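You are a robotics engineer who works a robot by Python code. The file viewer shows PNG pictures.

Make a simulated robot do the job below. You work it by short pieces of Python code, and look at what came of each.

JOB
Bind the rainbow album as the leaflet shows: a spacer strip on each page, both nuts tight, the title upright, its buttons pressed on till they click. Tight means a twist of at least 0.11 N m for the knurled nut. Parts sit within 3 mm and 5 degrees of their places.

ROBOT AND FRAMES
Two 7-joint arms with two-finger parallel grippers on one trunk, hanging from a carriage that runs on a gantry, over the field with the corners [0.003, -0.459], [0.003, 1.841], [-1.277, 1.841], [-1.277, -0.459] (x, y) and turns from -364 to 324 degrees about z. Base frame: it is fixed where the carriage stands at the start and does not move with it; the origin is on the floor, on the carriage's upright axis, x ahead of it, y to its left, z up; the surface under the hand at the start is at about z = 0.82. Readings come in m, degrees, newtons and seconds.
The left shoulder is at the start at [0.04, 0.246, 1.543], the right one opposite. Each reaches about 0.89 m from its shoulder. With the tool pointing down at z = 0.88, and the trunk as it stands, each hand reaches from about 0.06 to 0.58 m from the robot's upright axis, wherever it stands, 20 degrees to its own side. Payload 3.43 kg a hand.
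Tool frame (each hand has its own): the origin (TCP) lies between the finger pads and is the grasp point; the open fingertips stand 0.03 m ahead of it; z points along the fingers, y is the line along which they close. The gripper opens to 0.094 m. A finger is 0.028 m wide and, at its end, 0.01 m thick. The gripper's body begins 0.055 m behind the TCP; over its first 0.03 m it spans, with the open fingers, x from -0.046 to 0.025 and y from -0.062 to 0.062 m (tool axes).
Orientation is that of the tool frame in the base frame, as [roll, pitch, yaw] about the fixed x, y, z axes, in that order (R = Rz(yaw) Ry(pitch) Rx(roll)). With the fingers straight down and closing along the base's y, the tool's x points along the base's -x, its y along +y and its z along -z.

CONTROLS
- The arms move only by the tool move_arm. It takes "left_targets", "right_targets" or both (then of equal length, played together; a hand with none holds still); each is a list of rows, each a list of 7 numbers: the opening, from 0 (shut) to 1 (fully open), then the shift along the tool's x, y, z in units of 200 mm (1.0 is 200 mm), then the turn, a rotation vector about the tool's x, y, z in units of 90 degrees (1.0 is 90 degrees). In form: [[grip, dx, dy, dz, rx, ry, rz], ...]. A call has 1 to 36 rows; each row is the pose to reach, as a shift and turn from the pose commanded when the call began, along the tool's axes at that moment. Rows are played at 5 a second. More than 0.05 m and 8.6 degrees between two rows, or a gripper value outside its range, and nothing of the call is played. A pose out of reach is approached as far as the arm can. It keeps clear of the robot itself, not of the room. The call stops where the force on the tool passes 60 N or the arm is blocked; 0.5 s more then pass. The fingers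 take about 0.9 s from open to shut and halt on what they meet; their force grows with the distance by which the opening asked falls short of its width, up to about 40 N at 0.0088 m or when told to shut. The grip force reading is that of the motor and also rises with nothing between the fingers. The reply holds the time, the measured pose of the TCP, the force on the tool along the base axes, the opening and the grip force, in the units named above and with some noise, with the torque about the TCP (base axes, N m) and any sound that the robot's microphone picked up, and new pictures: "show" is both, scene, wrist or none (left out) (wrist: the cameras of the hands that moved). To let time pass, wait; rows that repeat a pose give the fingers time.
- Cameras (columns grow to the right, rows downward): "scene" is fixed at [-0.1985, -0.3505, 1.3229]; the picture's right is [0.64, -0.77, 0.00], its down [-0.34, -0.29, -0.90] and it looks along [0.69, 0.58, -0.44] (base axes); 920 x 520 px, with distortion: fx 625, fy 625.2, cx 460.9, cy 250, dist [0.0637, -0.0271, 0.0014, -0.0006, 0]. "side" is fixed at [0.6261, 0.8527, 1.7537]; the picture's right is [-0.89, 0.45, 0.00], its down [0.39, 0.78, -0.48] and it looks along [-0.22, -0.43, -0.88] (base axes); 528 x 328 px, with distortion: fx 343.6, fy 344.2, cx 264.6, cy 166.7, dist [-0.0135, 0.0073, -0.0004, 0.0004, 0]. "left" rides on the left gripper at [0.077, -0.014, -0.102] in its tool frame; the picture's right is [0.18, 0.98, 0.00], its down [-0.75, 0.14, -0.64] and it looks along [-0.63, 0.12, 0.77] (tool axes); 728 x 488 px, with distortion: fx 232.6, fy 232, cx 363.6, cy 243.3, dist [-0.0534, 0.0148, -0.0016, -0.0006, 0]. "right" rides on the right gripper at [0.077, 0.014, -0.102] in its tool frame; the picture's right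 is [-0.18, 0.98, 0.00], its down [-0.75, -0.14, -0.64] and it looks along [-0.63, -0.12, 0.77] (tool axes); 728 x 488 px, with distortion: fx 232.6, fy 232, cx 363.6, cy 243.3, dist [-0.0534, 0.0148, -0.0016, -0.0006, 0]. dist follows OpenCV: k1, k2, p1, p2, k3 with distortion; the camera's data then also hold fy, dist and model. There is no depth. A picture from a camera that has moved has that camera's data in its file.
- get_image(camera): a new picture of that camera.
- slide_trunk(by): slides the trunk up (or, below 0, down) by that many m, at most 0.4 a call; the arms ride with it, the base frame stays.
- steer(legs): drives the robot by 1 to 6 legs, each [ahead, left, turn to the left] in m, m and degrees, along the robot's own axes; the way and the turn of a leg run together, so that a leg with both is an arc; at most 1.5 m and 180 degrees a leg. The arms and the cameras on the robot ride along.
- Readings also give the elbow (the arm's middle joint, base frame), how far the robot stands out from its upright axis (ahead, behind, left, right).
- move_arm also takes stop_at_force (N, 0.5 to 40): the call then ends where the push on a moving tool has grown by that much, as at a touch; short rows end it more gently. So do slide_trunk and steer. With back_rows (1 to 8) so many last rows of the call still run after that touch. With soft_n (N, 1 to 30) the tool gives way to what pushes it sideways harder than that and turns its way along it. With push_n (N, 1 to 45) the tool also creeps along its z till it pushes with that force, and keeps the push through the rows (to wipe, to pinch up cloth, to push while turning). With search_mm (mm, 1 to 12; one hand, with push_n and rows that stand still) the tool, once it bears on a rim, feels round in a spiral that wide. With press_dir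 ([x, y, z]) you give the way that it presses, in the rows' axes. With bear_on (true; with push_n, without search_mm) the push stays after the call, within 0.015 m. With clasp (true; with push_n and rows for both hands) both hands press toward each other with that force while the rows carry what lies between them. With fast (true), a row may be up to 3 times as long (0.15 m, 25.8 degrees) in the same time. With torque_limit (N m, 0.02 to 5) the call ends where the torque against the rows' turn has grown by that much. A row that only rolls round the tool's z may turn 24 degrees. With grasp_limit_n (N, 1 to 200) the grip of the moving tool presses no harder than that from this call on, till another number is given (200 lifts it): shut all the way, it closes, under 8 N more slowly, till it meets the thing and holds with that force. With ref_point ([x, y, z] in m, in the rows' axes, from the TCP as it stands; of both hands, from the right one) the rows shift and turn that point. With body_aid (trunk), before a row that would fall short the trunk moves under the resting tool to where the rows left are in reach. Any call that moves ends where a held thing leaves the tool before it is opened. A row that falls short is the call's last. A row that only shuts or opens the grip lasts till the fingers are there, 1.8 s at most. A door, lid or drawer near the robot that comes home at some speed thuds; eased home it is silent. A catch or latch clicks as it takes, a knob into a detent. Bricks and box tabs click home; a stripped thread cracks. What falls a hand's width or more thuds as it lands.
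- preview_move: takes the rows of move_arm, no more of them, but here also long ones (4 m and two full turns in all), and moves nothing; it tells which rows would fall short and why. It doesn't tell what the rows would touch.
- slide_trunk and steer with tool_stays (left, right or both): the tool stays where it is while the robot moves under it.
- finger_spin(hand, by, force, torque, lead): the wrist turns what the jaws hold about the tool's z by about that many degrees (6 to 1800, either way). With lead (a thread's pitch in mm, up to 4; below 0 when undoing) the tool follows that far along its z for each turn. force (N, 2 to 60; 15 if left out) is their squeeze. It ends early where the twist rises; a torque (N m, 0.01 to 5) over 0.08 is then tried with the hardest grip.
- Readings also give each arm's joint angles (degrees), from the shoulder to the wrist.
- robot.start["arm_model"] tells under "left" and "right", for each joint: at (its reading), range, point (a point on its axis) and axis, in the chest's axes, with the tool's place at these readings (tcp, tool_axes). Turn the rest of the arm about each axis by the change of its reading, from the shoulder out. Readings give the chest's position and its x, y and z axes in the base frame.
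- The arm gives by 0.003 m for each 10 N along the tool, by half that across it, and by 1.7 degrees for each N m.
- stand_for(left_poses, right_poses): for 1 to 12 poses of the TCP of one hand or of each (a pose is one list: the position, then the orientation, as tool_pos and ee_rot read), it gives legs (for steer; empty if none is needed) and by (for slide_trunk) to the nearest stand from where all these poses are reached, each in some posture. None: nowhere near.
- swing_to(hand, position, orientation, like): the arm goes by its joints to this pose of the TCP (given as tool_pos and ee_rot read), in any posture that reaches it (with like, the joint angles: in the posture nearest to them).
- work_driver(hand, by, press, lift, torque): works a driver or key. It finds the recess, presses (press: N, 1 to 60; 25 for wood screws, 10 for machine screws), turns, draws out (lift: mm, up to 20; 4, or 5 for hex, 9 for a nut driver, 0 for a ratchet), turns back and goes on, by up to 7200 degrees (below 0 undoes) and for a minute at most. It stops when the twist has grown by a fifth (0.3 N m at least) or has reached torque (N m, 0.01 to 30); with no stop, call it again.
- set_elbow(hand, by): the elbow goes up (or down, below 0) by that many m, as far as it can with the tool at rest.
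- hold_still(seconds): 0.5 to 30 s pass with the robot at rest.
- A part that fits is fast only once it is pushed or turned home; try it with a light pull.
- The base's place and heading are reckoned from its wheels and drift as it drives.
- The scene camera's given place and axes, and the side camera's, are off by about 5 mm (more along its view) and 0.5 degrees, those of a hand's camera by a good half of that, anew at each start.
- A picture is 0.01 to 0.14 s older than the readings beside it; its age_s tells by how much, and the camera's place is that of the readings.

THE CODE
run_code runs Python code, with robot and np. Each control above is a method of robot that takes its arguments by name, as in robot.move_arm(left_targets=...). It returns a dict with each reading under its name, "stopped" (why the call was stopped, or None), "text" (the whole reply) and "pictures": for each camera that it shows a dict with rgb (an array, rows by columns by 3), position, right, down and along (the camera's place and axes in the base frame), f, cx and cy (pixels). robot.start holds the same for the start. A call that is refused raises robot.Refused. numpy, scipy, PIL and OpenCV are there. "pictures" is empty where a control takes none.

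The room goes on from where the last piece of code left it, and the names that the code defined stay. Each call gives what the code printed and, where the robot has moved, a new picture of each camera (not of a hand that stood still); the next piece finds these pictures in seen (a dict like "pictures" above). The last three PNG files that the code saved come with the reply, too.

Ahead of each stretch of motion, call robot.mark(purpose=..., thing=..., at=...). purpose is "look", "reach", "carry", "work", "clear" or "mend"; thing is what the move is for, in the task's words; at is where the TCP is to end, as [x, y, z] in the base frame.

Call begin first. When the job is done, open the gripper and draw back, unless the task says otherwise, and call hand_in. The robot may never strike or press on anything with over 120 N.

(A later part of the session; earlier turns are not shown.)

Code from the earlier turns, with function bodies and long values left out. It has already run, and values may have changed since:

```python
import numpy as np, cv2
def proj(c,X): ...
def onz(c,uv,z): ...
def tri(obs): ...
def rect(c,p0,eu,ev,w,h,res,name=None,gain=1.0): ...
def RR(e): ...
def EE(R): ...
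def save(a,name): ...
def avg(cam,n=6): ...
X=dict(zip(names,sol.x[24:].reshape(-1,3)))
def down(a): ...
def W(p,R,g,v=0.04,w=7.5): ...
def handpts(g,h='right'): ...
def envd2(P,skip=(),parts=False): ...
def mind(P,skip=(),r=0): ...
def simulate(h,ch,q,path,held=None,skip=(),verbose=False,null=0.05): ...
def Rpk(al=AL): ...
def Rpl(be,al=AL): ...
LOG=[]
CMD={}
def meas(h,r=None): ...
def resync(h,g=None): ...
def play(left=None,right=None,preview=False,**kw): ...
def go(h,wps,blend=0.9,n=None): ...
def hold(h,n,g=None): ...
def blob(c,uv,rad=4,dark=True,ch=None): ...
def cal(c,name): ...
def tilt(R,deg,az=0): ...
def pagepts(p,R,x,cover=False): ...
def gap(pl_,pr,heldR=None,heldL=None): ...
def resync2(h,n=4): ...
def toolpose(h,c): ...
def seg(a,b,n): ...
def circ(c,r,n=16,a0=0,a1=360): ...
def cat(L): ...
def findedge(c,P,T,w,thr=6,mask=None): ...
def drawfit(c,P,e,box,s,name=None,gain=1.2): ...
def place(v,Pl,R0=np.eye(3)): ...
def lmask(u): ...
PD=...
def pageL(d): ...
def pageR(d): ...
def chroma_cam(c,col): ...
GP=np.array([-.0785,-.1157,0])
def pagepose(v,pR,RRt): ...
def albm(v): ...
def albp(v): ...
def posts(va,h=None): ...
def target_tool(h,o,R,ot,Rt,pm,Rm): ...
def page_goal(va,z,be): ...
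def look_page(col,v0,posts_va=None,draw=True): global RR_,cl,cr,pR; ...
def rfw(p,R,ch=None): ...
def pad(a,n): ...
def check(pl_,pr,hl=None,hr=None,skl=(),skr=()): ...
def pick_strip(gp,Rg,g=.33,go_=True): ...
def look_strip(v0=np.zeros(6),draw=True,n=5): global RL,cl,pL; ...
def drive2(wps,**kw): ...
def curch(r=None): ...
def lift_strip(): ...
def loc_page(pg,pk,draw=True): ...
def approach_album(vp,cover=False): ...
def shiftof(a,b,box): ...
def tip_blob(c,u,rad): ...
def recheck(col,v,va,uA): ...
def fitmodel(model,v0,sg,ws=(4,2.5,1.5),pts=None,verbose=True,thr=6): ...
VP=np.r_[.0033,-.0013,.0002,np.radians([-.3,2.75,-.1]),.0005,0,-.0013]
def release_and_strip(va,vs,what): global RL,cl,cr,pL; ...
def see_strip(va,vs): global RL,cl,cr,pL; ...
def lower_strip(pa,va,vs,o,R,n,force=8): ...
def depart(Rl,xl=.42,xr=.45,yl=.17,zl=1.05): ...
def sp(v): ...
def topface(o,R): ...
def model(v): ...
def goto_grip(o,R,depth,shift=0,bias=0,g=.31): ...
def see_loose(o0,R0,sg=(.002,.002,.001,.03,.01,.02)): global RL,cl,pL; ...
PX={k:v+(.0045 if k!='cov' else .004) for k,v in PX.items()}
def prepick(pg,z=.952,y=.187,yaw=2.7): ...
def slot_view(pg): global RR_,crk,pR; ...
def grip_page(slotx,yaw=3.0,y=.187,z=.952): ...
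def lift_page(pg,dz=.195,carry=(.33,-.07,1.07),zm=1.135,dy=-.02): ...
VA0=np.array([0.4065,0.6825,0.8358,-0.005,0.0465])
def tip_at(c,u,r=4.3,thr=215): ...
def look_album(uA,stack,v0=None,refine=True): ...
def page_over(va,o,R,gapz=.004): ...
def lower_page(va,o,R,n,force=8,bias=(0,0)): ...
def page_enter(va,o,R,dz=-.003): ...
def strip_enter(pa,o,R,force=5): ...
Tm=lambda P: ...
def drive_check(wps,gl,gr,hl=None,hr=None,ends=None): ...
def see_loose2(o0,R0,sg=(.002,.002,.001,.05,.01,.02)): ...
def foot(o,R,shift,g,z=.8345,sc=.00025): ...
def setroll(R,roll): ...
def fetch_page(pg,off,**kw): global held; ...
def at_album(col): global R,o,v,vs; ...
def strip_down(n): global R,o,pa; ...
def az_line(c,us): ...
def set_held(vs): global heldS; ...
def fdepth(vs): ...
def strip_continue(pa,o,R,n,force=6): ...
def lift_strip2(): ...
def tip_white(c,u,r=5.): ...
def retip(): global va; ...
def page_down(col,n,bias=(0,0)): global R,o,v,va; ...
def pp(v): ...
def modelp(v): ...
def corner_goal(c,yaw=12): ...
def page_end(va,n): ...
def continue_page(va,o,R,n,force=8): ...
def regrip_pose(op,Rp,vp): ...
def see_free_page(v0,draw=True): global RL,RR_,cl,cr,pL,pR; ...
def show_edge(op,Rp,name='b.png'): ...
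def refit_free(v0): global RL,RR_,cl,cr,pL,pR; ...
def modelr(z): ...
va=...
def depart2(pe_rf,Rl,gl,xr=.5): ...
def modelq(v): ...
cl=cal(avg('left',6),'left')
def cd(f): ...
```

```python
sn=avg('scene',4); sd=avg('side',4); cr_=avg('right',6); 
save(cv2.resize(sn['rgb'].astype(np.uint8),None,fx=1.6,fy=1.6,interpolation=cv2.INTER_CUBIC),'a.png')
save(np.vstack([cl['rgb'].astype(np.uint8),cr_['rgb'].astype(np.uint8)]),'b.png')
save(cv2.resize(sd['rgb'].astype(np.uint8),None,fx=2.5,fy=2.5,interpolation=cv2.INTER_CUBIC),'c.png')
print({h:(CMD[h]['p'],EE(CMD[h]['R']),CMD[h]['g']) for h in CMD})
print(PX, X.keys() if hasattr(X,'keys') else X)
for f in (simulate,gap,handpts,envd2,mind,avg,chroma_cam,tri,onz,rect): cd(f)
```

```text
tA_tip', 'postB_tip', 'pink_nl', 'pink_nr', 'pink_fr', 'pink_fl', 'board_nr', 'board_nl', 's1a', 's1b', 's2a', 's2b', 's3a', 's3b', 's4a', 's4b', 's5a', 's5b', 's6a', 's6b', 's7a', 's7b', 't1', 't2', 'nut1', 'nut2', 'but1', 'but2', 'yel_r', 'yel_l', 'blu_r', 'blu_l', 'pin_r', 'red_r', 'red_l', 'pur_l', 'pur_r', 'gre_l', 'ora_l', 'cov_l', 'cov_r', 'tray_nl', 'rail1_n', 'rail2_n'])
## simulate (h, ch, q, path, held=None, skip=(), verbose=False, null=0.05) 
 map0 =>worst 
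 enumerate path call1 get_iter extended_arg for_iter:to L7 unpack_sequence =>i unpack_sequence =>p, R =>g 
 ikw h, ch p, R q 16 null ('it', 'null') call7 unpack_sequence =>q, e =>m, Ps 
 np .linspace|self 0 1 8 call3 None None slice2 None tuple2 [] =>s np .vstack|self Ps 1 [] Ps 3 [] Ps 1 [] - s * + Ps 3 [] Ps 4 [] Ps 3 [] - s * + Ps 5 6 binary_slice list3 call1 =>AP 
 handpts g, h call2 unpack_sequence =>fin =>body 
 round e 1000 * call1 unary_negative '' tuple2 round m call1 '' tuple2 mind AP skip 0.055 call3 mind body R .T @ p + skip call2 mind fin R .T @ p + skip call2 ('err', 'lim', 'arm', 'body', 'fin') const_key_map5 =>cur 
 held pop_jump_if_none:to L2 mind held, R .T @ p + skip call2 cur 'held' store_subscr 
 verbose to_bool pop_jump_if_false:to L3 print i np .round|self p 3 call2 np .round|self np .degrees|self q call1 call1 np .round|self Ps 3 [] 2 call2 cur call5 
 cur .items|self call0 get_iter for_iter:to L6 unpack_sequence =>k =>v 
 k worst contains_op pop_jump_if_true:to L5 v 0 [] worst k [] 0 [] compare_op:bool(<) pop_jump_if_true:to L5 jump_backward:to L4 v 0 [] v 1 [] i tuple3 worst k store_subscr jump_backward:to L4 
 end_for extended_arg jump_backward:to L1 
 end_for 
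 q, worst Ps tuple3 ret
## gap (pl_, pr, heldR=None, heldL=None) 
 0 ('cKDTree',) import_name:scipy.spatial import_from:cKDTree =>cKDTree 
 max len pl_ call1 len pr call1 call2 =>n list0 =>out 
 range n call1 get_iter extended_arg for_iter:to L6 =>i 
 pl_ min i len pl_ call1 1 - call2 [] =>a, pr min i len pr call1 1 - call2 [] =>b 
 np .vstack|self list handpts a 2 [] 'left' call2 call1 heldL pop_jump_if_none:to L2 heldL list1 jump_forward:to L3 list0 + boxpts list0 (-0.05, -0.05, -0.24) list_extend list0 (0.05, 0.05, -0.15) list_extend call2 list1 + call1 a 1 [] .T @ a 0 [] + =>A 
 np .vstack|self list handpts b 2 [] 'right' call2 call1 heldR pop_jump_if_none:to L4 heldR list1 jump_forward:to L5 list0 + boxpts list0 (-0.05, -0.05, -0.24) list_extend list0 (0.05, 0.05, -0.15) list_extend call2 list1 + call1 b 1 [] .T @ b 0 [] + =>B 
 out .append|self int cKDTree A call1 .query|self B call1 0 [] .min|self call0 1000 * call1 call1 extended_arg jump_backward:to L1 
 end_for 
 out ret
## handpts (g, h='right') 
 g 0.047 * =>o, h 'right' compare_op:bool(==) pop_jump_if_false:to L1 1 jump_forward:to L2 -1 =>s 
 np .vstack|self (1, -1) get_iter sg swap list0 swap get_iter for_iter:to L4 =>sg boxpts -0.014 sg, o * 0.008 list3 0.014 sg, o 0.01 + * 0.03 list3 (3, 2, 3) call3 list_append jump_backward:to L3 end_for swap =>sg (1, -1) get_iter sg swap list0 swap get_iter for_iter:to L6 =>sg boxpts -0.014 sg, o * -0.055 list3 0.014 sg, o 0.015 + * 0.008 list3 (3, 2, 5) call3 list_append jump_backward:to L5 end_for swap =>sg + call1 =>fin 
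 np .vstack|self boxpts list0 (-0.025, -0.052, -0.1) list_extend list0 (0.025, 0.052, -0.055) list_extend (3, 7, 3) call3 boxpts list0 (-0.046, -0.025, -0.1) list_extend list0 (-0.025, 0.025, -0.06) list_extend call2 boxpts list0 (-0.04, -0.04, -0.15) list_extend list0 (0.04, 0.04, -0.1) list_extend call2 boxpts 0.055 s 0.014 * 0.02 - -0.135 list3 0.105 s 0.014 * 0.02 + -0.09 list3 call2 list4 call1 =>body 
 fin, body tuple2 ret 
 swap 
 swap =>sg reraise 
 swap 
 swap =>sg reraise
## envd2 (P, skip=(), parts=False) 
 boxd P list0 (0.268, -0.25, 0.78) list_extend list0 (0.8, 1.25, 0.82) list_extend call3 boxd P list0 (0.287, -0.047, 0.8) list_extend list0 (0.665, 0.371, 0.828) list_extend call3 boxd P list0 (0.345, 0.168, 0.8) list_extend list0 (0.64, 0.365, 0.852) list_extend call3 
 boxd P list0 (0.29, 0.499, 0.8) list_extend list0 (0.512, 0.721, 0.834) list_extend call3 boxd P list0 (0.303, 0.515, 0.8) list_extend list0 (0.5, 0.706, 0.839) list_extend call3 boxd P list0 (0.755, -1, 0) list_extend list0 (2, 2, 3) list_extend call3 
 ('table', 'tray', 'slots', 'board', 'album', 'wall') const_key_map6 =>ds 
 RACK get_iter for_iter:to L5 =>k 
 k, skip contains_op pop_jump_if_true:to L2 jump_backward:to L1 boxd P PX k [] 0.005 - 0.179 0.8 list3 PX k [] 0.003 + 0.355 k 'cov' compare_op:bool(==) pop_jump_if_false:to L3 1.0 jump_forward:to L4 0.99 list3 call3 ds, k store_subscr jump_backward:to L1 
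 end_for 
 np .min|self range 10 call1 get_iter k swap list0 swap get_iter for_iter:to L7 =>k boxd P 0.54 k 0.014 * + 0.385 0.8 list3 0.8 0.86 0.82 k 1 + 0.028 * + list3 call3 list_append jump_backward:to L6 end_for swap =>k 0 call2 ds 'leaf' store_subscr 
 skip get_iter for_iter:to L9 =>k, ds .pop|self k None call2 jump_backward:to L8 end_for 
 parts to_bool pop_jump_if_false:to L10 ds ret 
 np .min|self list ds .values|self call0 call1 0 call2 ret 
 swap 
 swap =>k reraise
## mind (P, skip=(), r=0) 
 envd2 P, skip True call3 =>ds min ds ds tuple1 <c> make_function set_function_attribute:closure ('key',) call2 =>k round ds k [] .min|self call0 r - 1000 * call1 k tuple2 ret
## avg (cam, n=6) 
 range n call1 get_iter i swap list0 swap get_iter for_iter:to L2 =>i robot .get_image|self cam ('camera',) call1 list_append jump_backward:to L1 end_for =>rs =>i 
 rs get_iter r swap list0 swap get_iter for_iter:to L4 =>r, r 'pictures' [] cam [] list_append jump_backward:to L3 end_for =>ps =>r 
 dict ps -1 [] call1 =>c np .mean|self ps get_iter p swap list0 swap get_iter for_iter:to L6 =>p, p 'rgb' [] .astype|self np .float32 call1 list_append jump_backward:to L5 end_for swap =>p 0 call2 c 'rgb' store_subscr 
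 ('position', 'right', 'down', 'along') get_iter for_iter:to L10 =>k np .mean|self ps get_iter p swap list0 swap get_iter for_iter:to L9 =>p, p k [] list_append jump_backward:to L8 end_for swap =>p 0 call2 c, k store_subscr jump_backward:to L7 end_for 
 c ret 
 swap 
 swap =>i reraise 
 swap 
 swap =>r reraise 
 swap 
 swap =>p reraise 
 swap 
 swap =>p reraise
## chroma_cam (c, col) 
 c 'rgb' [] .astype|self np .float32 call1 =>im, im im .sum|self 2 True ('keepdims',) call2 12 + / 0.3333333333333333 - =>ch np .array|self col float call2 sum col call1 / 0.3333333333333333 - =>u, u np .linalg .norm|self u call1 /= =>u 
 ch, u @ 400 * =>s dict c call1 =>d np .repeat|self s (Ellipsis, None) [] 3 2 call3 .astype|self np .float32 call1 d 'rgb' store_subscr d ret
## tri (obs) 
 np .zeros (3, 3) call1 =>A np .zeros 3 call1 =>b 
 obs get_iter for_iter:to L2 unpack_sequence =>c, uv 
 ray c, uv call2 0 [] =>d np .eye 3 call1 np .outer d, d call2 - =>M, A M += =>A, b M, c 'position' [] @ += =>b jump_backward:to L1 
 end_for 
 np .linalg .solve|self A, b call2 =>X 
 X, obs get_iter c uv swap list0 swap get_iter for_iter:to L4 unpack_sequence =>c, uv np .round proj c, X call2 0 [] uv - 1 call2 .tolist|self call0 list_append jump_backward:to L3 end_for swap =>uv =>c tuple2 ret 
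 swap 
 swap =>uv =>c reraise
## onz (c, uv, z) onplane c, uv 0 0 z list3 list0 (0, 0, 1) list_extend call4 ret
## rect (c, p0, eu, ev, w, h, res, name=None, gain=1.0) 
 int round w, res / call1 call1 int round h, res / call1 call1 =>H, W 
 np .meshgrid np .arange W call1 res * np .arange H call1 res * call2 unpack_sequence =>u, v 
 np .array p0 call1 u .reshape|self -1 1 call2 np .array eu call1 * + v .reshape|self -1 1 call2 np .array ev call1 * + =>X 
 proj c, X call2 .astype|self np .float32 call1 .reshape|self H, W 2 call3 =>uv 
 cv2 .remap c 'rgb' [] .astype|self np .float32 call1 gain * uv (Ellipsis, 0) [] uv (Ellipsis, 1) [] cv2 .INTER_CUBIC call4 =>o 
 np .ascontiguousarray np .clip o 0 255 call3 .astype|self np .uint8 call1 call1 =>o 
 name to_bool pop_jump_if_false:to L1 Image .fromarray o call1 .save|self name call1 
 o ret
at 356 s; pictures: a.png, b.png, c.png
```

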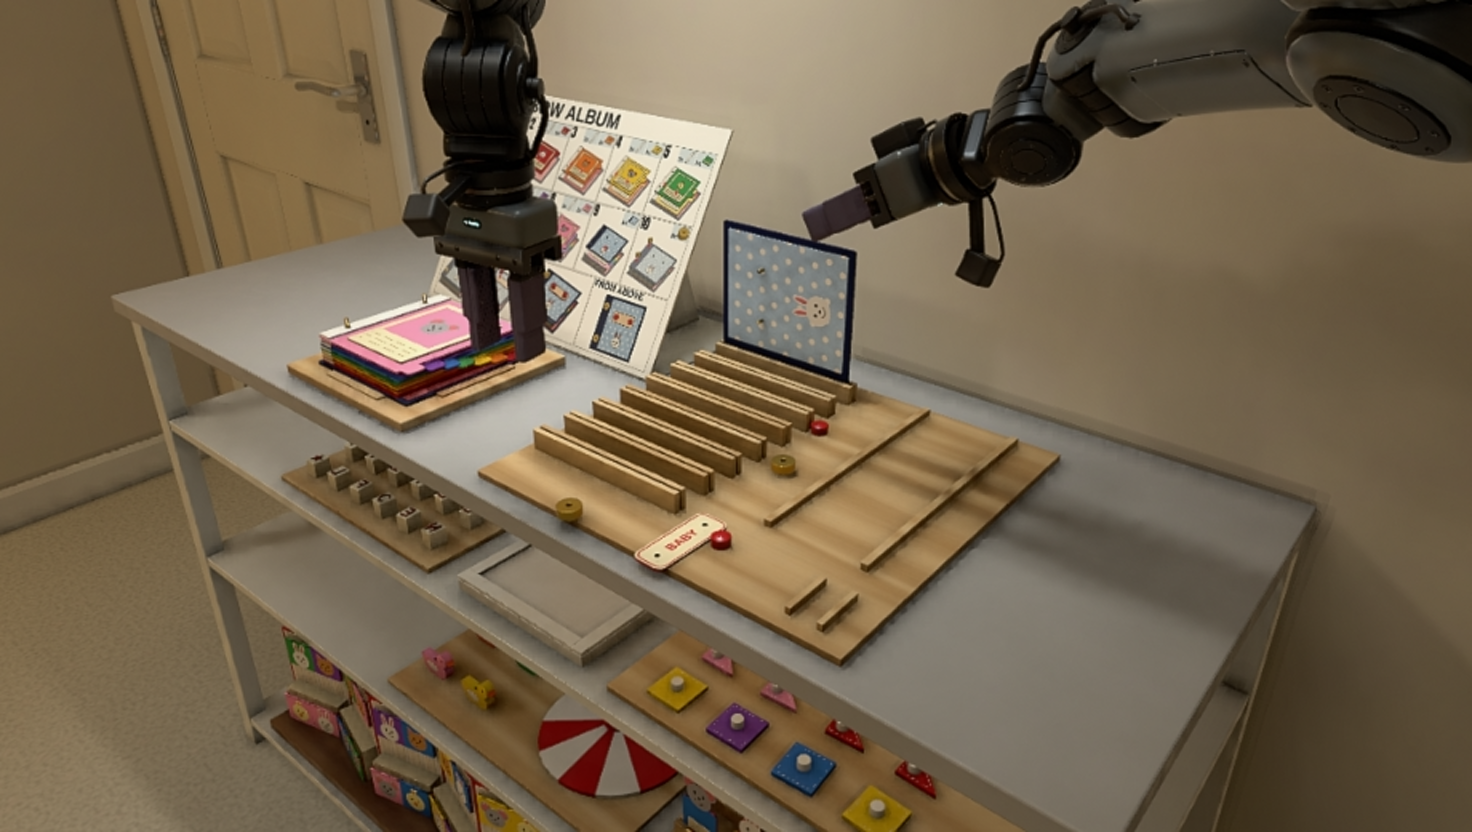

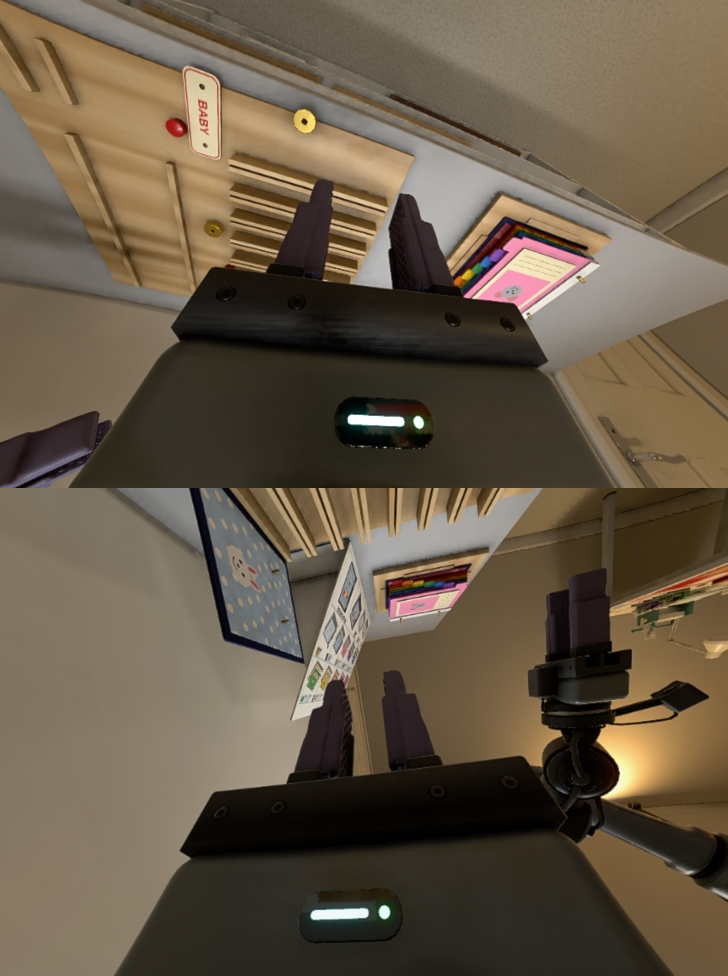

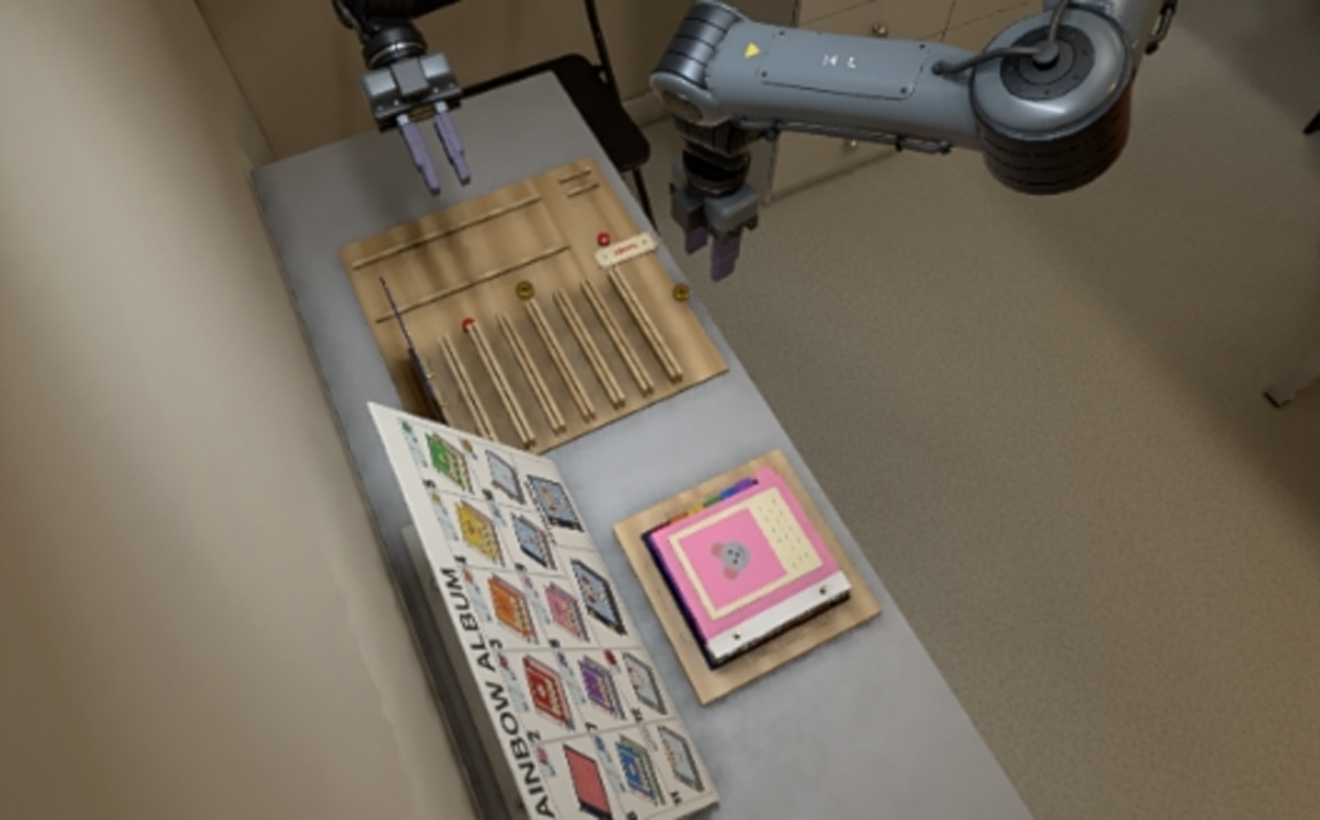

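```python
print(PX)
for l in LOG[-40:]:
    e=l['left_ee_rot']; R_=RR(e)
    print(round(l['time_s']),l['robot x, y, heading'],np.round(l['left_tool_pos'],3),'az %.0f'%(np.degrees(np.arctan2(R_[1,0],R_[0,0]))%360),np.round(l['left_joint angles']).astype(int)) if abs(l['left_tool_pos'][1]-0.742)<0.003 or l is LOG[-1] else None
am=robot.start['arm_model']
for h in ('left','right'):
    j=am[h]['joints'] if 'joints' in am[h] else am[h]
    print(h,[ (q['range']) for q in j] if isinstance(j,list) else j.keys())
N1=np.array([0.2932,0.2421,0.839])
pl_=go('left',[W([N1[0],N1[1],0.93],down(184),0.42),W([N1[0],N1[1],0.886],down(184),0.42,v=0.025)],blend=0.7)
pk=np.array([0.6405,0.1835,0.972]); Rk=Rpk(); pre=pk-0.055*Rk[:,2]
pr=go('right',[W([pre[0]-0.02,pre[1]-0.012,pre[2]+0.02],Rk,0.25),W(pre,Rk,0.25,v=0.02)],blend=0.7)
print(len(pl_),len(pr),check(pl_,pr))
```

```text
{'yel': 0.3598, 'blu': 0.3995, 'pin': 0.4393, 'red': 0.4793, 'pur': 0.5192, 'gre': 0.5592999999999999, 'ora': 0.5994999999999999, 'cov': 0.6405}
265 [-0.0027, 0.5819, -0.6] [0.409 0.741 0.951] az 180 [  65   32 -103   92  -64  -22  147]
267 [-0.0027, 0.5819, -0.6] [0.408 0.742 0.951] az 180 [  65   32 -103   92  -64  -22  147]
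268 [-0.0027, 0.5819, -0.6] [0.408 0.742 0.951] az 180 [  65   32 -103   92  -64  -22  147]
317 [-0.0046, 0.5828, 0.2] [0.409 0.741 0.952] az 180 [  66   31 -103   91  -64  -21  148]
318 [-0.0046, 0.5828, 0.2] [0.411 0.74  0.952] az 180 [  66   31 -103   91  -64  -21  148]
320 [-0.0046, 0.5828, 0.2] [0.411 0.74  0.952] az 180 [  66   31 -103   91  -64  -21  148]
321 [-0.0046, 0.5828, 0.2] [0.411 0.74  0.952] az 180 [  66   31 -103   91  -64  -21  148]
336 [-0.0046, 0.5828, 0.2] [0.41  0.742 0.952] az 180 [  66   31 -103   91  -64  -21  148]
337 [-0.0046, 0.5828, 0.2] [0.41  0.742 0.952] az 180 [  66   31 -103   91  -64  -21  148]
338 [-0.0046, 0.5828, 0.2] [0.41  0.742 0.952] az 180 [  66   31 -103   91  -64  -21  148]
340 [-0.0046, 0.5828, 0.2] [0.41  0.742 0.952] az 180 [  66   31 -103   91  -64  -21  148]
356 [0.0001, 0.1222, 24.7] [0.293 0.305 1.   ] az 189 [  69   17 -104  102  -74  -24  158]
left dict_keys(['at', 'range', 'point', 'axis', 'slides', 'tcp', 'tool_axes'])
right dict_keys(['at', 'range', 'point', 'axis', 'slides', 'tcp', 'tool_axes'])
left     6 err 0@0 lim 12@0 arm 175slots@5 body 92slots@5 fin 28tray@5 [56, 6, -108, 80, -62, -30, 142] [0.18 0.48 1.27]
right    6 err 0@0 lim 36@3 arm 60wall@5 body 62wall@5 fin 12cov@5 [40, 39, -52, 53, -48, 28, 19] [ 0.39 -0.18  1.27]
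gap 213 every row is in reach
6 6 True
at 356 s; pictures: scene, side
```

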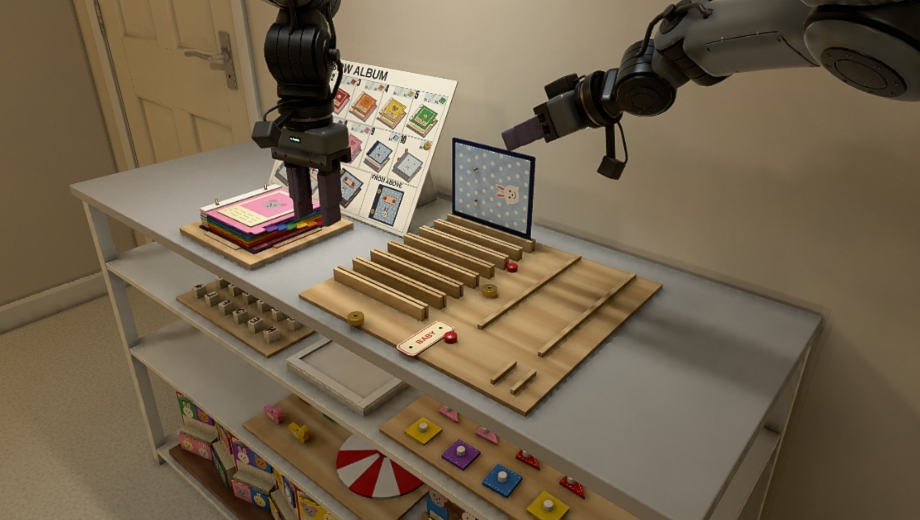

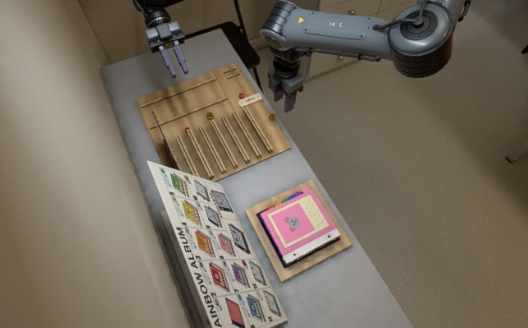

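```python
for h in ('left','right'):
    print(h,am[h]['range'],'axis7.toolz',np.dot(am[h]['axis'][6],am[h]['tool_axes'][2]), am[h]['tool_axes'])
robot.mark(purpose='reach',thing='first knurled nut and front cover',at=[0.2932,0.2421,0.860])
r=play(pl_,pr)
c0=avg('left',8); cl=cal(c0,'left'); pL,RL=toolpose('left',c0)
u=proj(cl,N1)[0]; print(u,pL)
x0,y0=np.round(u).astype(int)
P=np.vstack([circ(N1,0.011,24)[0],circ(N1,0.003,12)[0]])
drawfit(cl,P,None,(x0-60,y0-45,x0+60,y0+65),8,'b.png',gain=1.0)
c1=avg('right',8); cr=cal(c1,'right'); pR,RR_=toolpose('right',c1)
slot_view('cov')
save(cv2.resize(np.clip(cr['rgb'][:300,200:520]*1.6,0,255).astype(np.uint8),None,fx=4,fy=4,interpolation=cv2.INTER_CUBIC),'c.png')
```

```text
left [[-66.0, 170.0], [-23.0, 147.0], [-147.0, 147.0], [2.0, 144.0], [-84.0, 84.0], [-115.0, 115.0], [-172.0, 172.0]] axis7.toolz -1.00000001 [[-1.0, 0.0, -0.0001], [0.0, 1.0, 0.0], [0.0001, 0.0, -1.0]]
right [[-66.0, 170.0], [-23.0, 147.0], [-147.0, 147.0], [2.0, 144.0], [-84.0, 84.0], [-115.0, 115.0], [-172.0, 172.0]] axis7.toolz 1.0 [[-1.0, -0.0001, 0.0], [-0.0001, 1.0, 0.0], [0.0, 0.0, -1.0]]
t 358.6 stopped=None base [0.0002, 0.1217, 24.7] chest z 1.4734
 left pos [291.4, 242.8, 886.6] rot [179.9, 0.4, -176.1] F [-0.4, 0.4, 0.9] M [0.02, -0.01, -0.01] open 0.0395 grip 0.2 q [58, 5, -112, 81, -60, -28, 144] dev [-1.8, 0.7, 0.6] [0.1, -0.4, -0.1]
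 right pos [638.5, 134.7, 1001.6] rot [-180.0, 59.9, -89.9] F [0.2, 0.9, 0.1] M [0.0, -0.03, -0.03] open 0.0232 grip 0.0 q [39, 39, -50, 54, -49, 27, 18] dev [-2.0, -1.2, 2.1] [-0.1, -0.0, 0.1]
  left joints allow a turn about the tool's z of: [340.0, -200.0]
  right joints allow a turn about the tool's z of: [190.0, -260.0]
[363.615  190.3314] [0.2929 0.2423 0.8859]
centre x 0.6405 tool x 0.6375788702401382
at 359 s; pictures: scene, right, left, side, b.png, a.png, c.png
```

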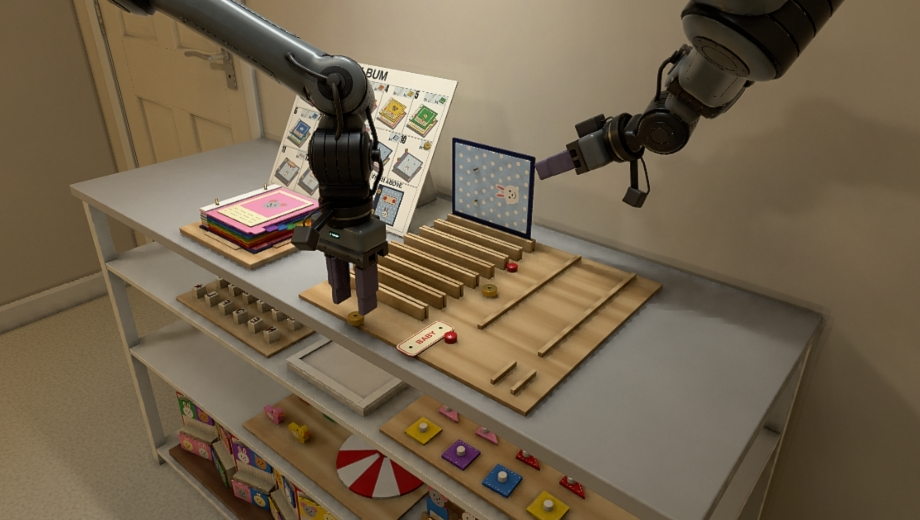

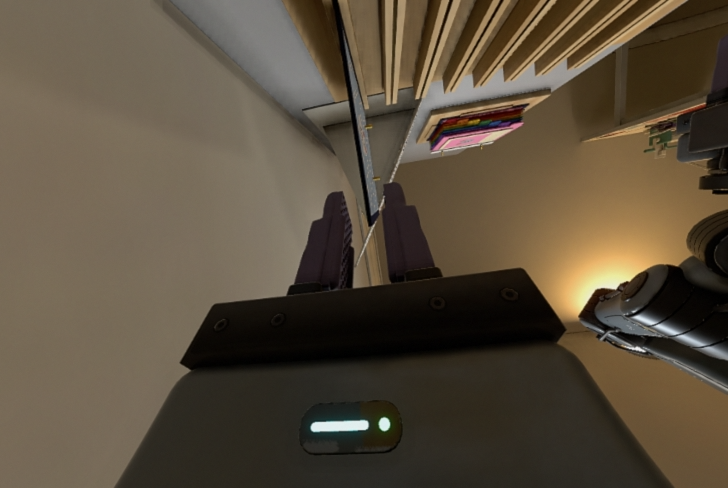

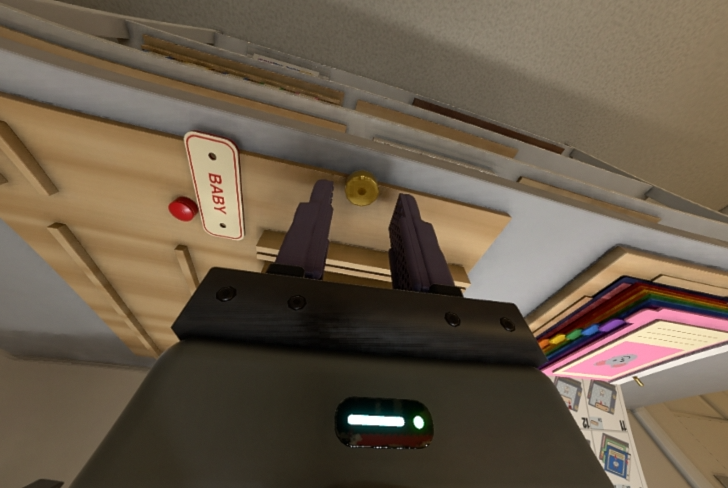

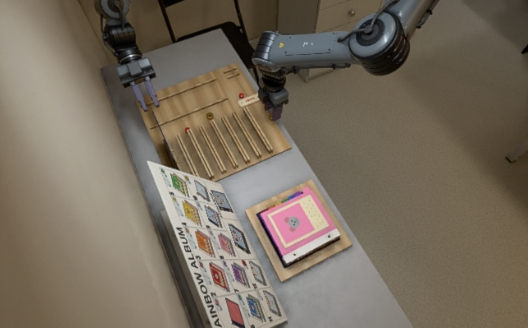

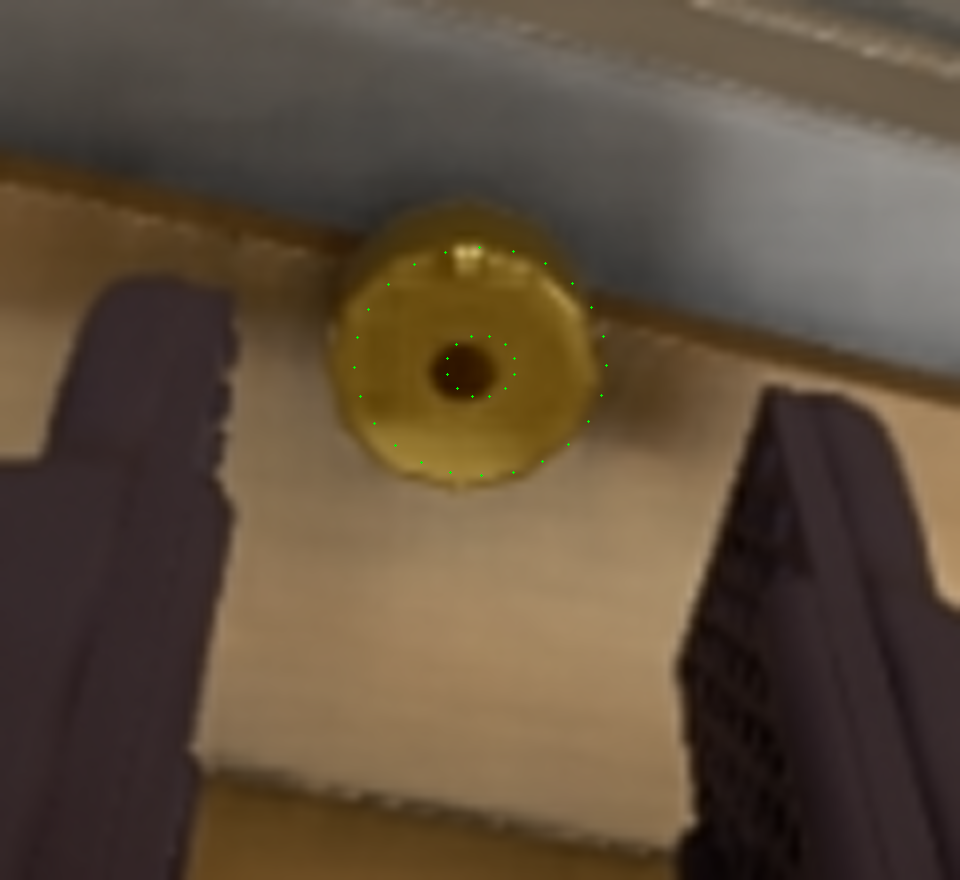

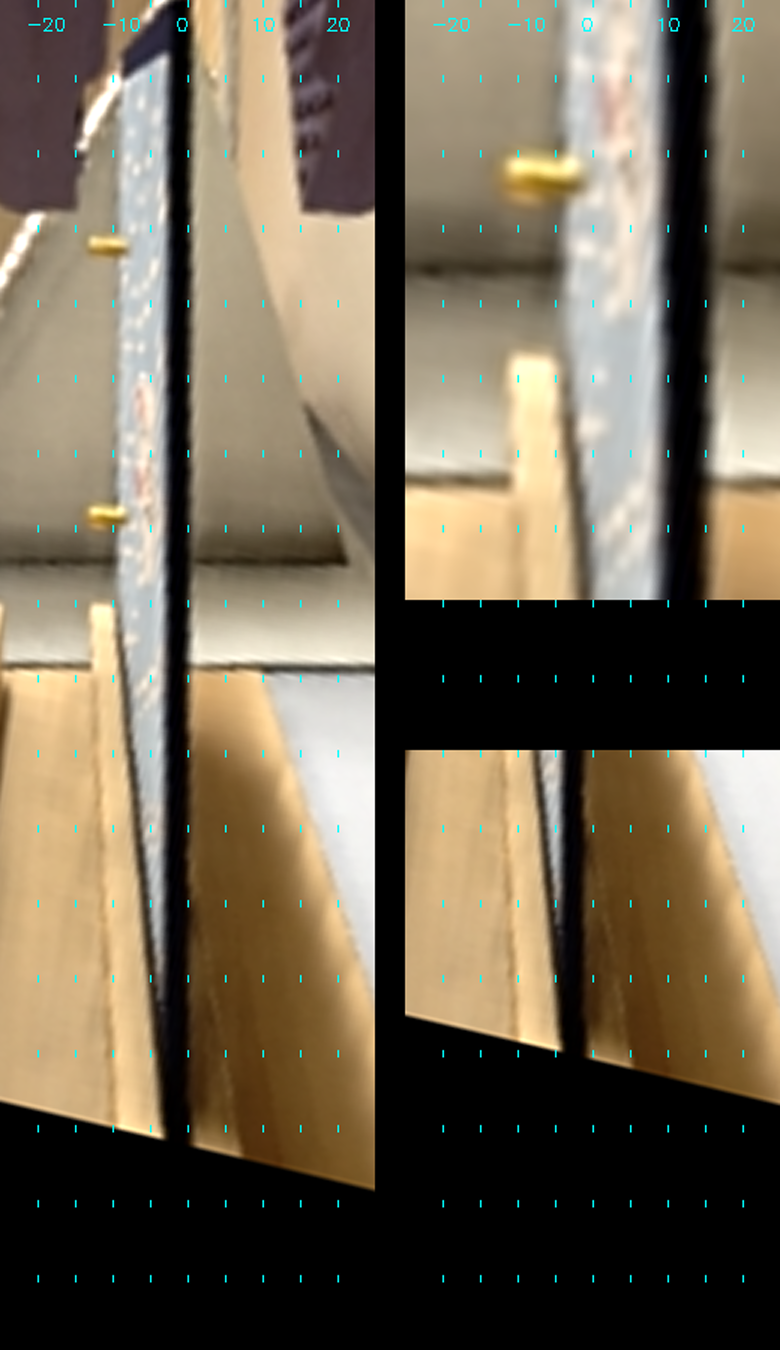

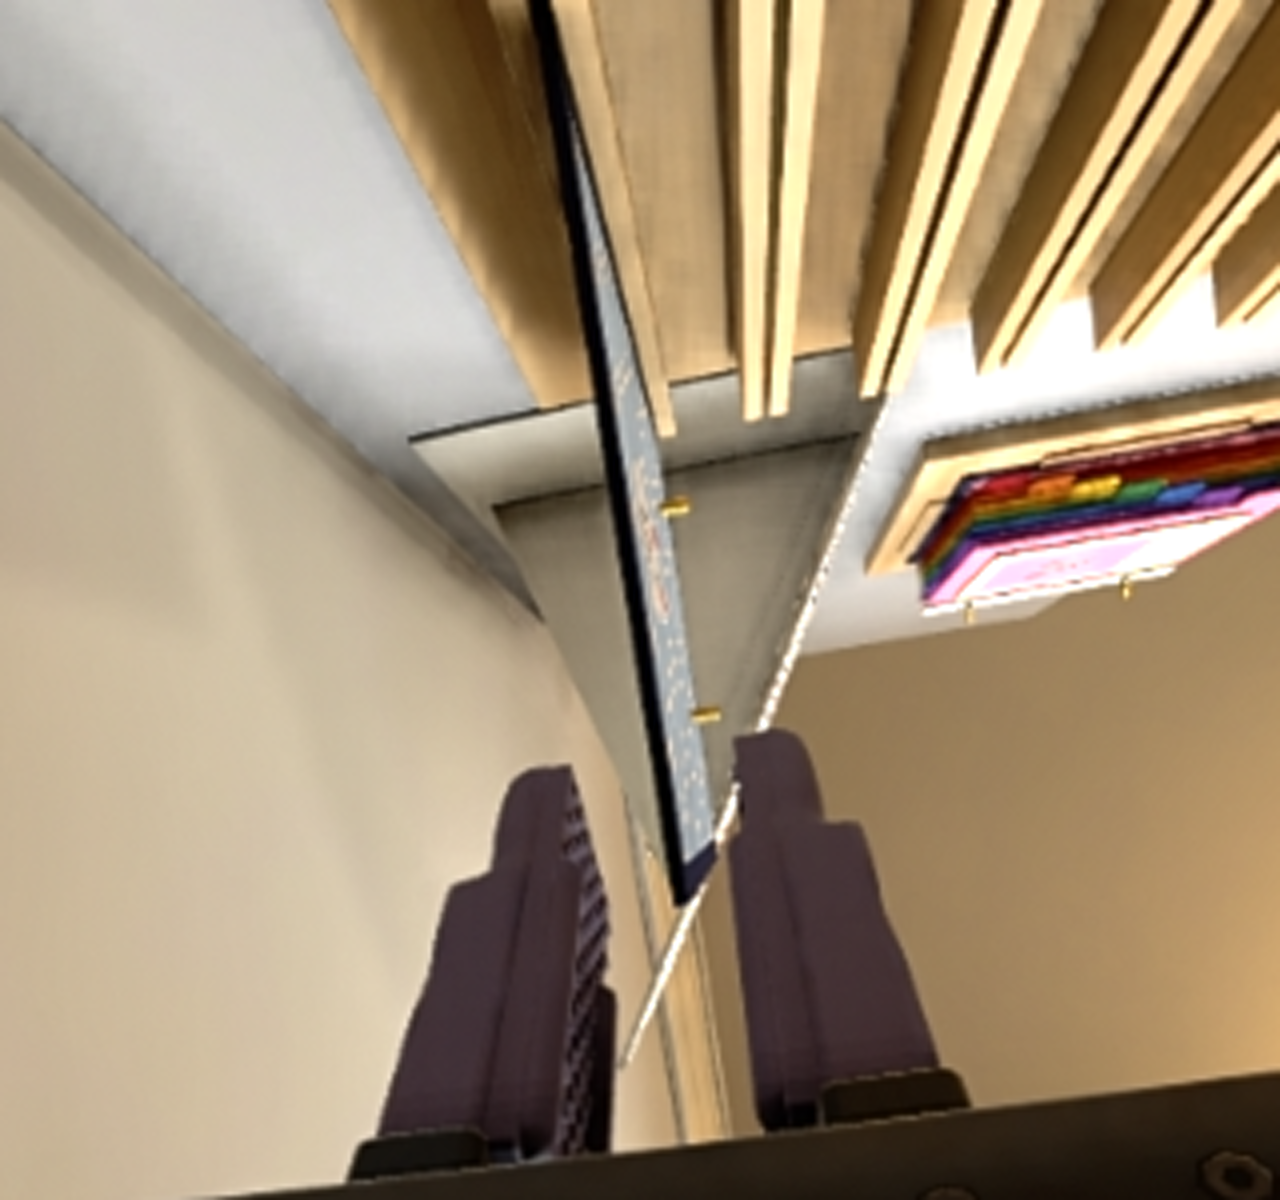

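```python
def nutm(c,z0):
    def m(v):
        x,y,zt,r,rb=v
        dv=np.degrees(np.arctan2(y-c['position'][1],x-c['position'][0]))
        L=cat([circ([x,y,zt-0.0006],r,15,dv-80,dv+80),circ([x,y,z0+0.0006],r,11,dv+125,dv+235),circ([x,y,zt],rb,12)])
        return [(c,*L,None)]
    return m
b=blob(cl,(361.3,191.0),rad=4); print(b, onz(cl,b[:2] if len(b)>2 else b,0.839) if not isinstance(b,tuple) else onz(cl,b[0],0.839))
m=nutm(cl,0.827)
v,E=fitmodel(m,[0.2932,0.2405,0.839,0.0118,0.0027],[0.002,0.002,0.003,0.001,0.0005],ws=(2.5,1.5,1.2),thr=3)
print(np.round(v*1000,2))
drawfit(cl,m(v)[0][1],E[0],(x0-40,y0-35,x0+40,y0+35),12,'b.png',gain=1.0)
print(RL.T@(np.array([v[0],v[1],v[2]])-pL))
```

```text
[361.3262 190.988 ] [[0.2941 0.2407 0.839 ]]
 edges [38] of [38] median px 0.15
[296.13 241.15 835.35  12.37   2.86]
[-0.0027 -0.0014  0.0506]
at 359 s; pictures: b.png
```

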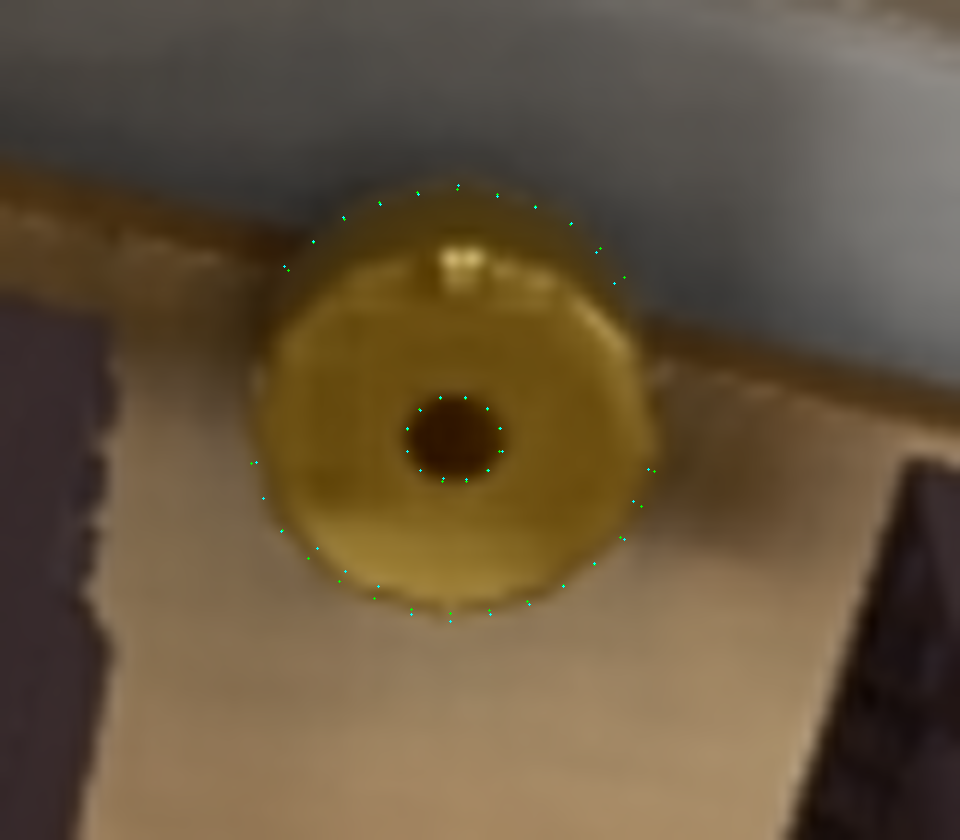

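```python
N1=np.array([0.2953,0.2414,0.837])
pg_=np.array([N1[0],N1[1],0.8595])+(CMD['left']['p']-pL)
pl_=go('left',[W(pg_,down(184),0.38,v=0.012)],blend=0.5)
pl_=pl_+[(pg_,down(184),0.38)]
pk=np.array([0.6391,0.1835,0.972])+(CMD['right']['p']-pR)*[1,0.6,0.6]
pr=go('right',[W(pk,Rpk(),0.2,v=0.02)],blend=0.5)
print(len(pl_),len(pr),pk)
r=play(pl_,pr)
c0=avg('left',8); cl=cal(c0,'left'); pL,RL=toolpose('left',c0)
c1=avg('right',8); cr=cal(c1,'right'); pR,RR_=toolpose('right',c1)
print(pL,pR)
m=nutm(cl,0.827)
v2,E=fitmodel(m,[0.2953,0.241,0.837,0.0122,0.0028],[0.002,0.002,0.003,0.001,0.0005],ws=(2.5,1.5,1.2),thr=3)
print(np.round(v2*1000,2), RL.T@(v2[:3]-pL))
x0,y0=np.round(proj(cl,N1)[0]).astype(int)
drawfit(cl,m(v2)[0][1],E[0],(x0-50,y0-40,x0+50,y0+45),10,'b.png',gain=1.2)
slot_view('cov')
```

```text
5 4 [0.642  0.184  0.9715]
t 360.2 stopped=None base [0.0002, 0.1217, 24.7] chest z 1.4734
 left pos [295.5, 242.3, 859.5] rot [-179.8, 0.0, -176.0] F [0.2, 0.2, 0.4] M [0.0, 0.01, -0.01] open 0.0383 grip 0.1 q [56, 3, -113, 75, -57, -26, 140] dev [-0.1, 1.1, -0.1] [-0.2, -0.0, 0.0]
 right pos [641.1, 182.6, 972.1] rot [-179.9, 60.0, -89.9] F [-0.7, 0.2, -0.6] M [0.01, 0.0, 0.0] open 0.0193 grip 0.1 q [44, 30, -55, 41, -47, 29, 16] dev [-0.9, -1.4, 0.6] [0.0, -0.0, 0.0]
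  left joints allow a turn about the tool's z of: [330.0, -190.0]
  right joints allow a turn about the tool's z of: [190.0, -270.0]
[0.2945 0.2422 0.8587] [0.6411 0.1821 0.9708]
 edges [38] of [38] median px 0.12
[294.58 241.99 836.84  12.15   2.81] [-0.     -0.0002  0.0218]
centre x 0.6405 tool x 0.6410741977582883
at 360 s; pictures: scene, right, left, side, b.png, a.png
```

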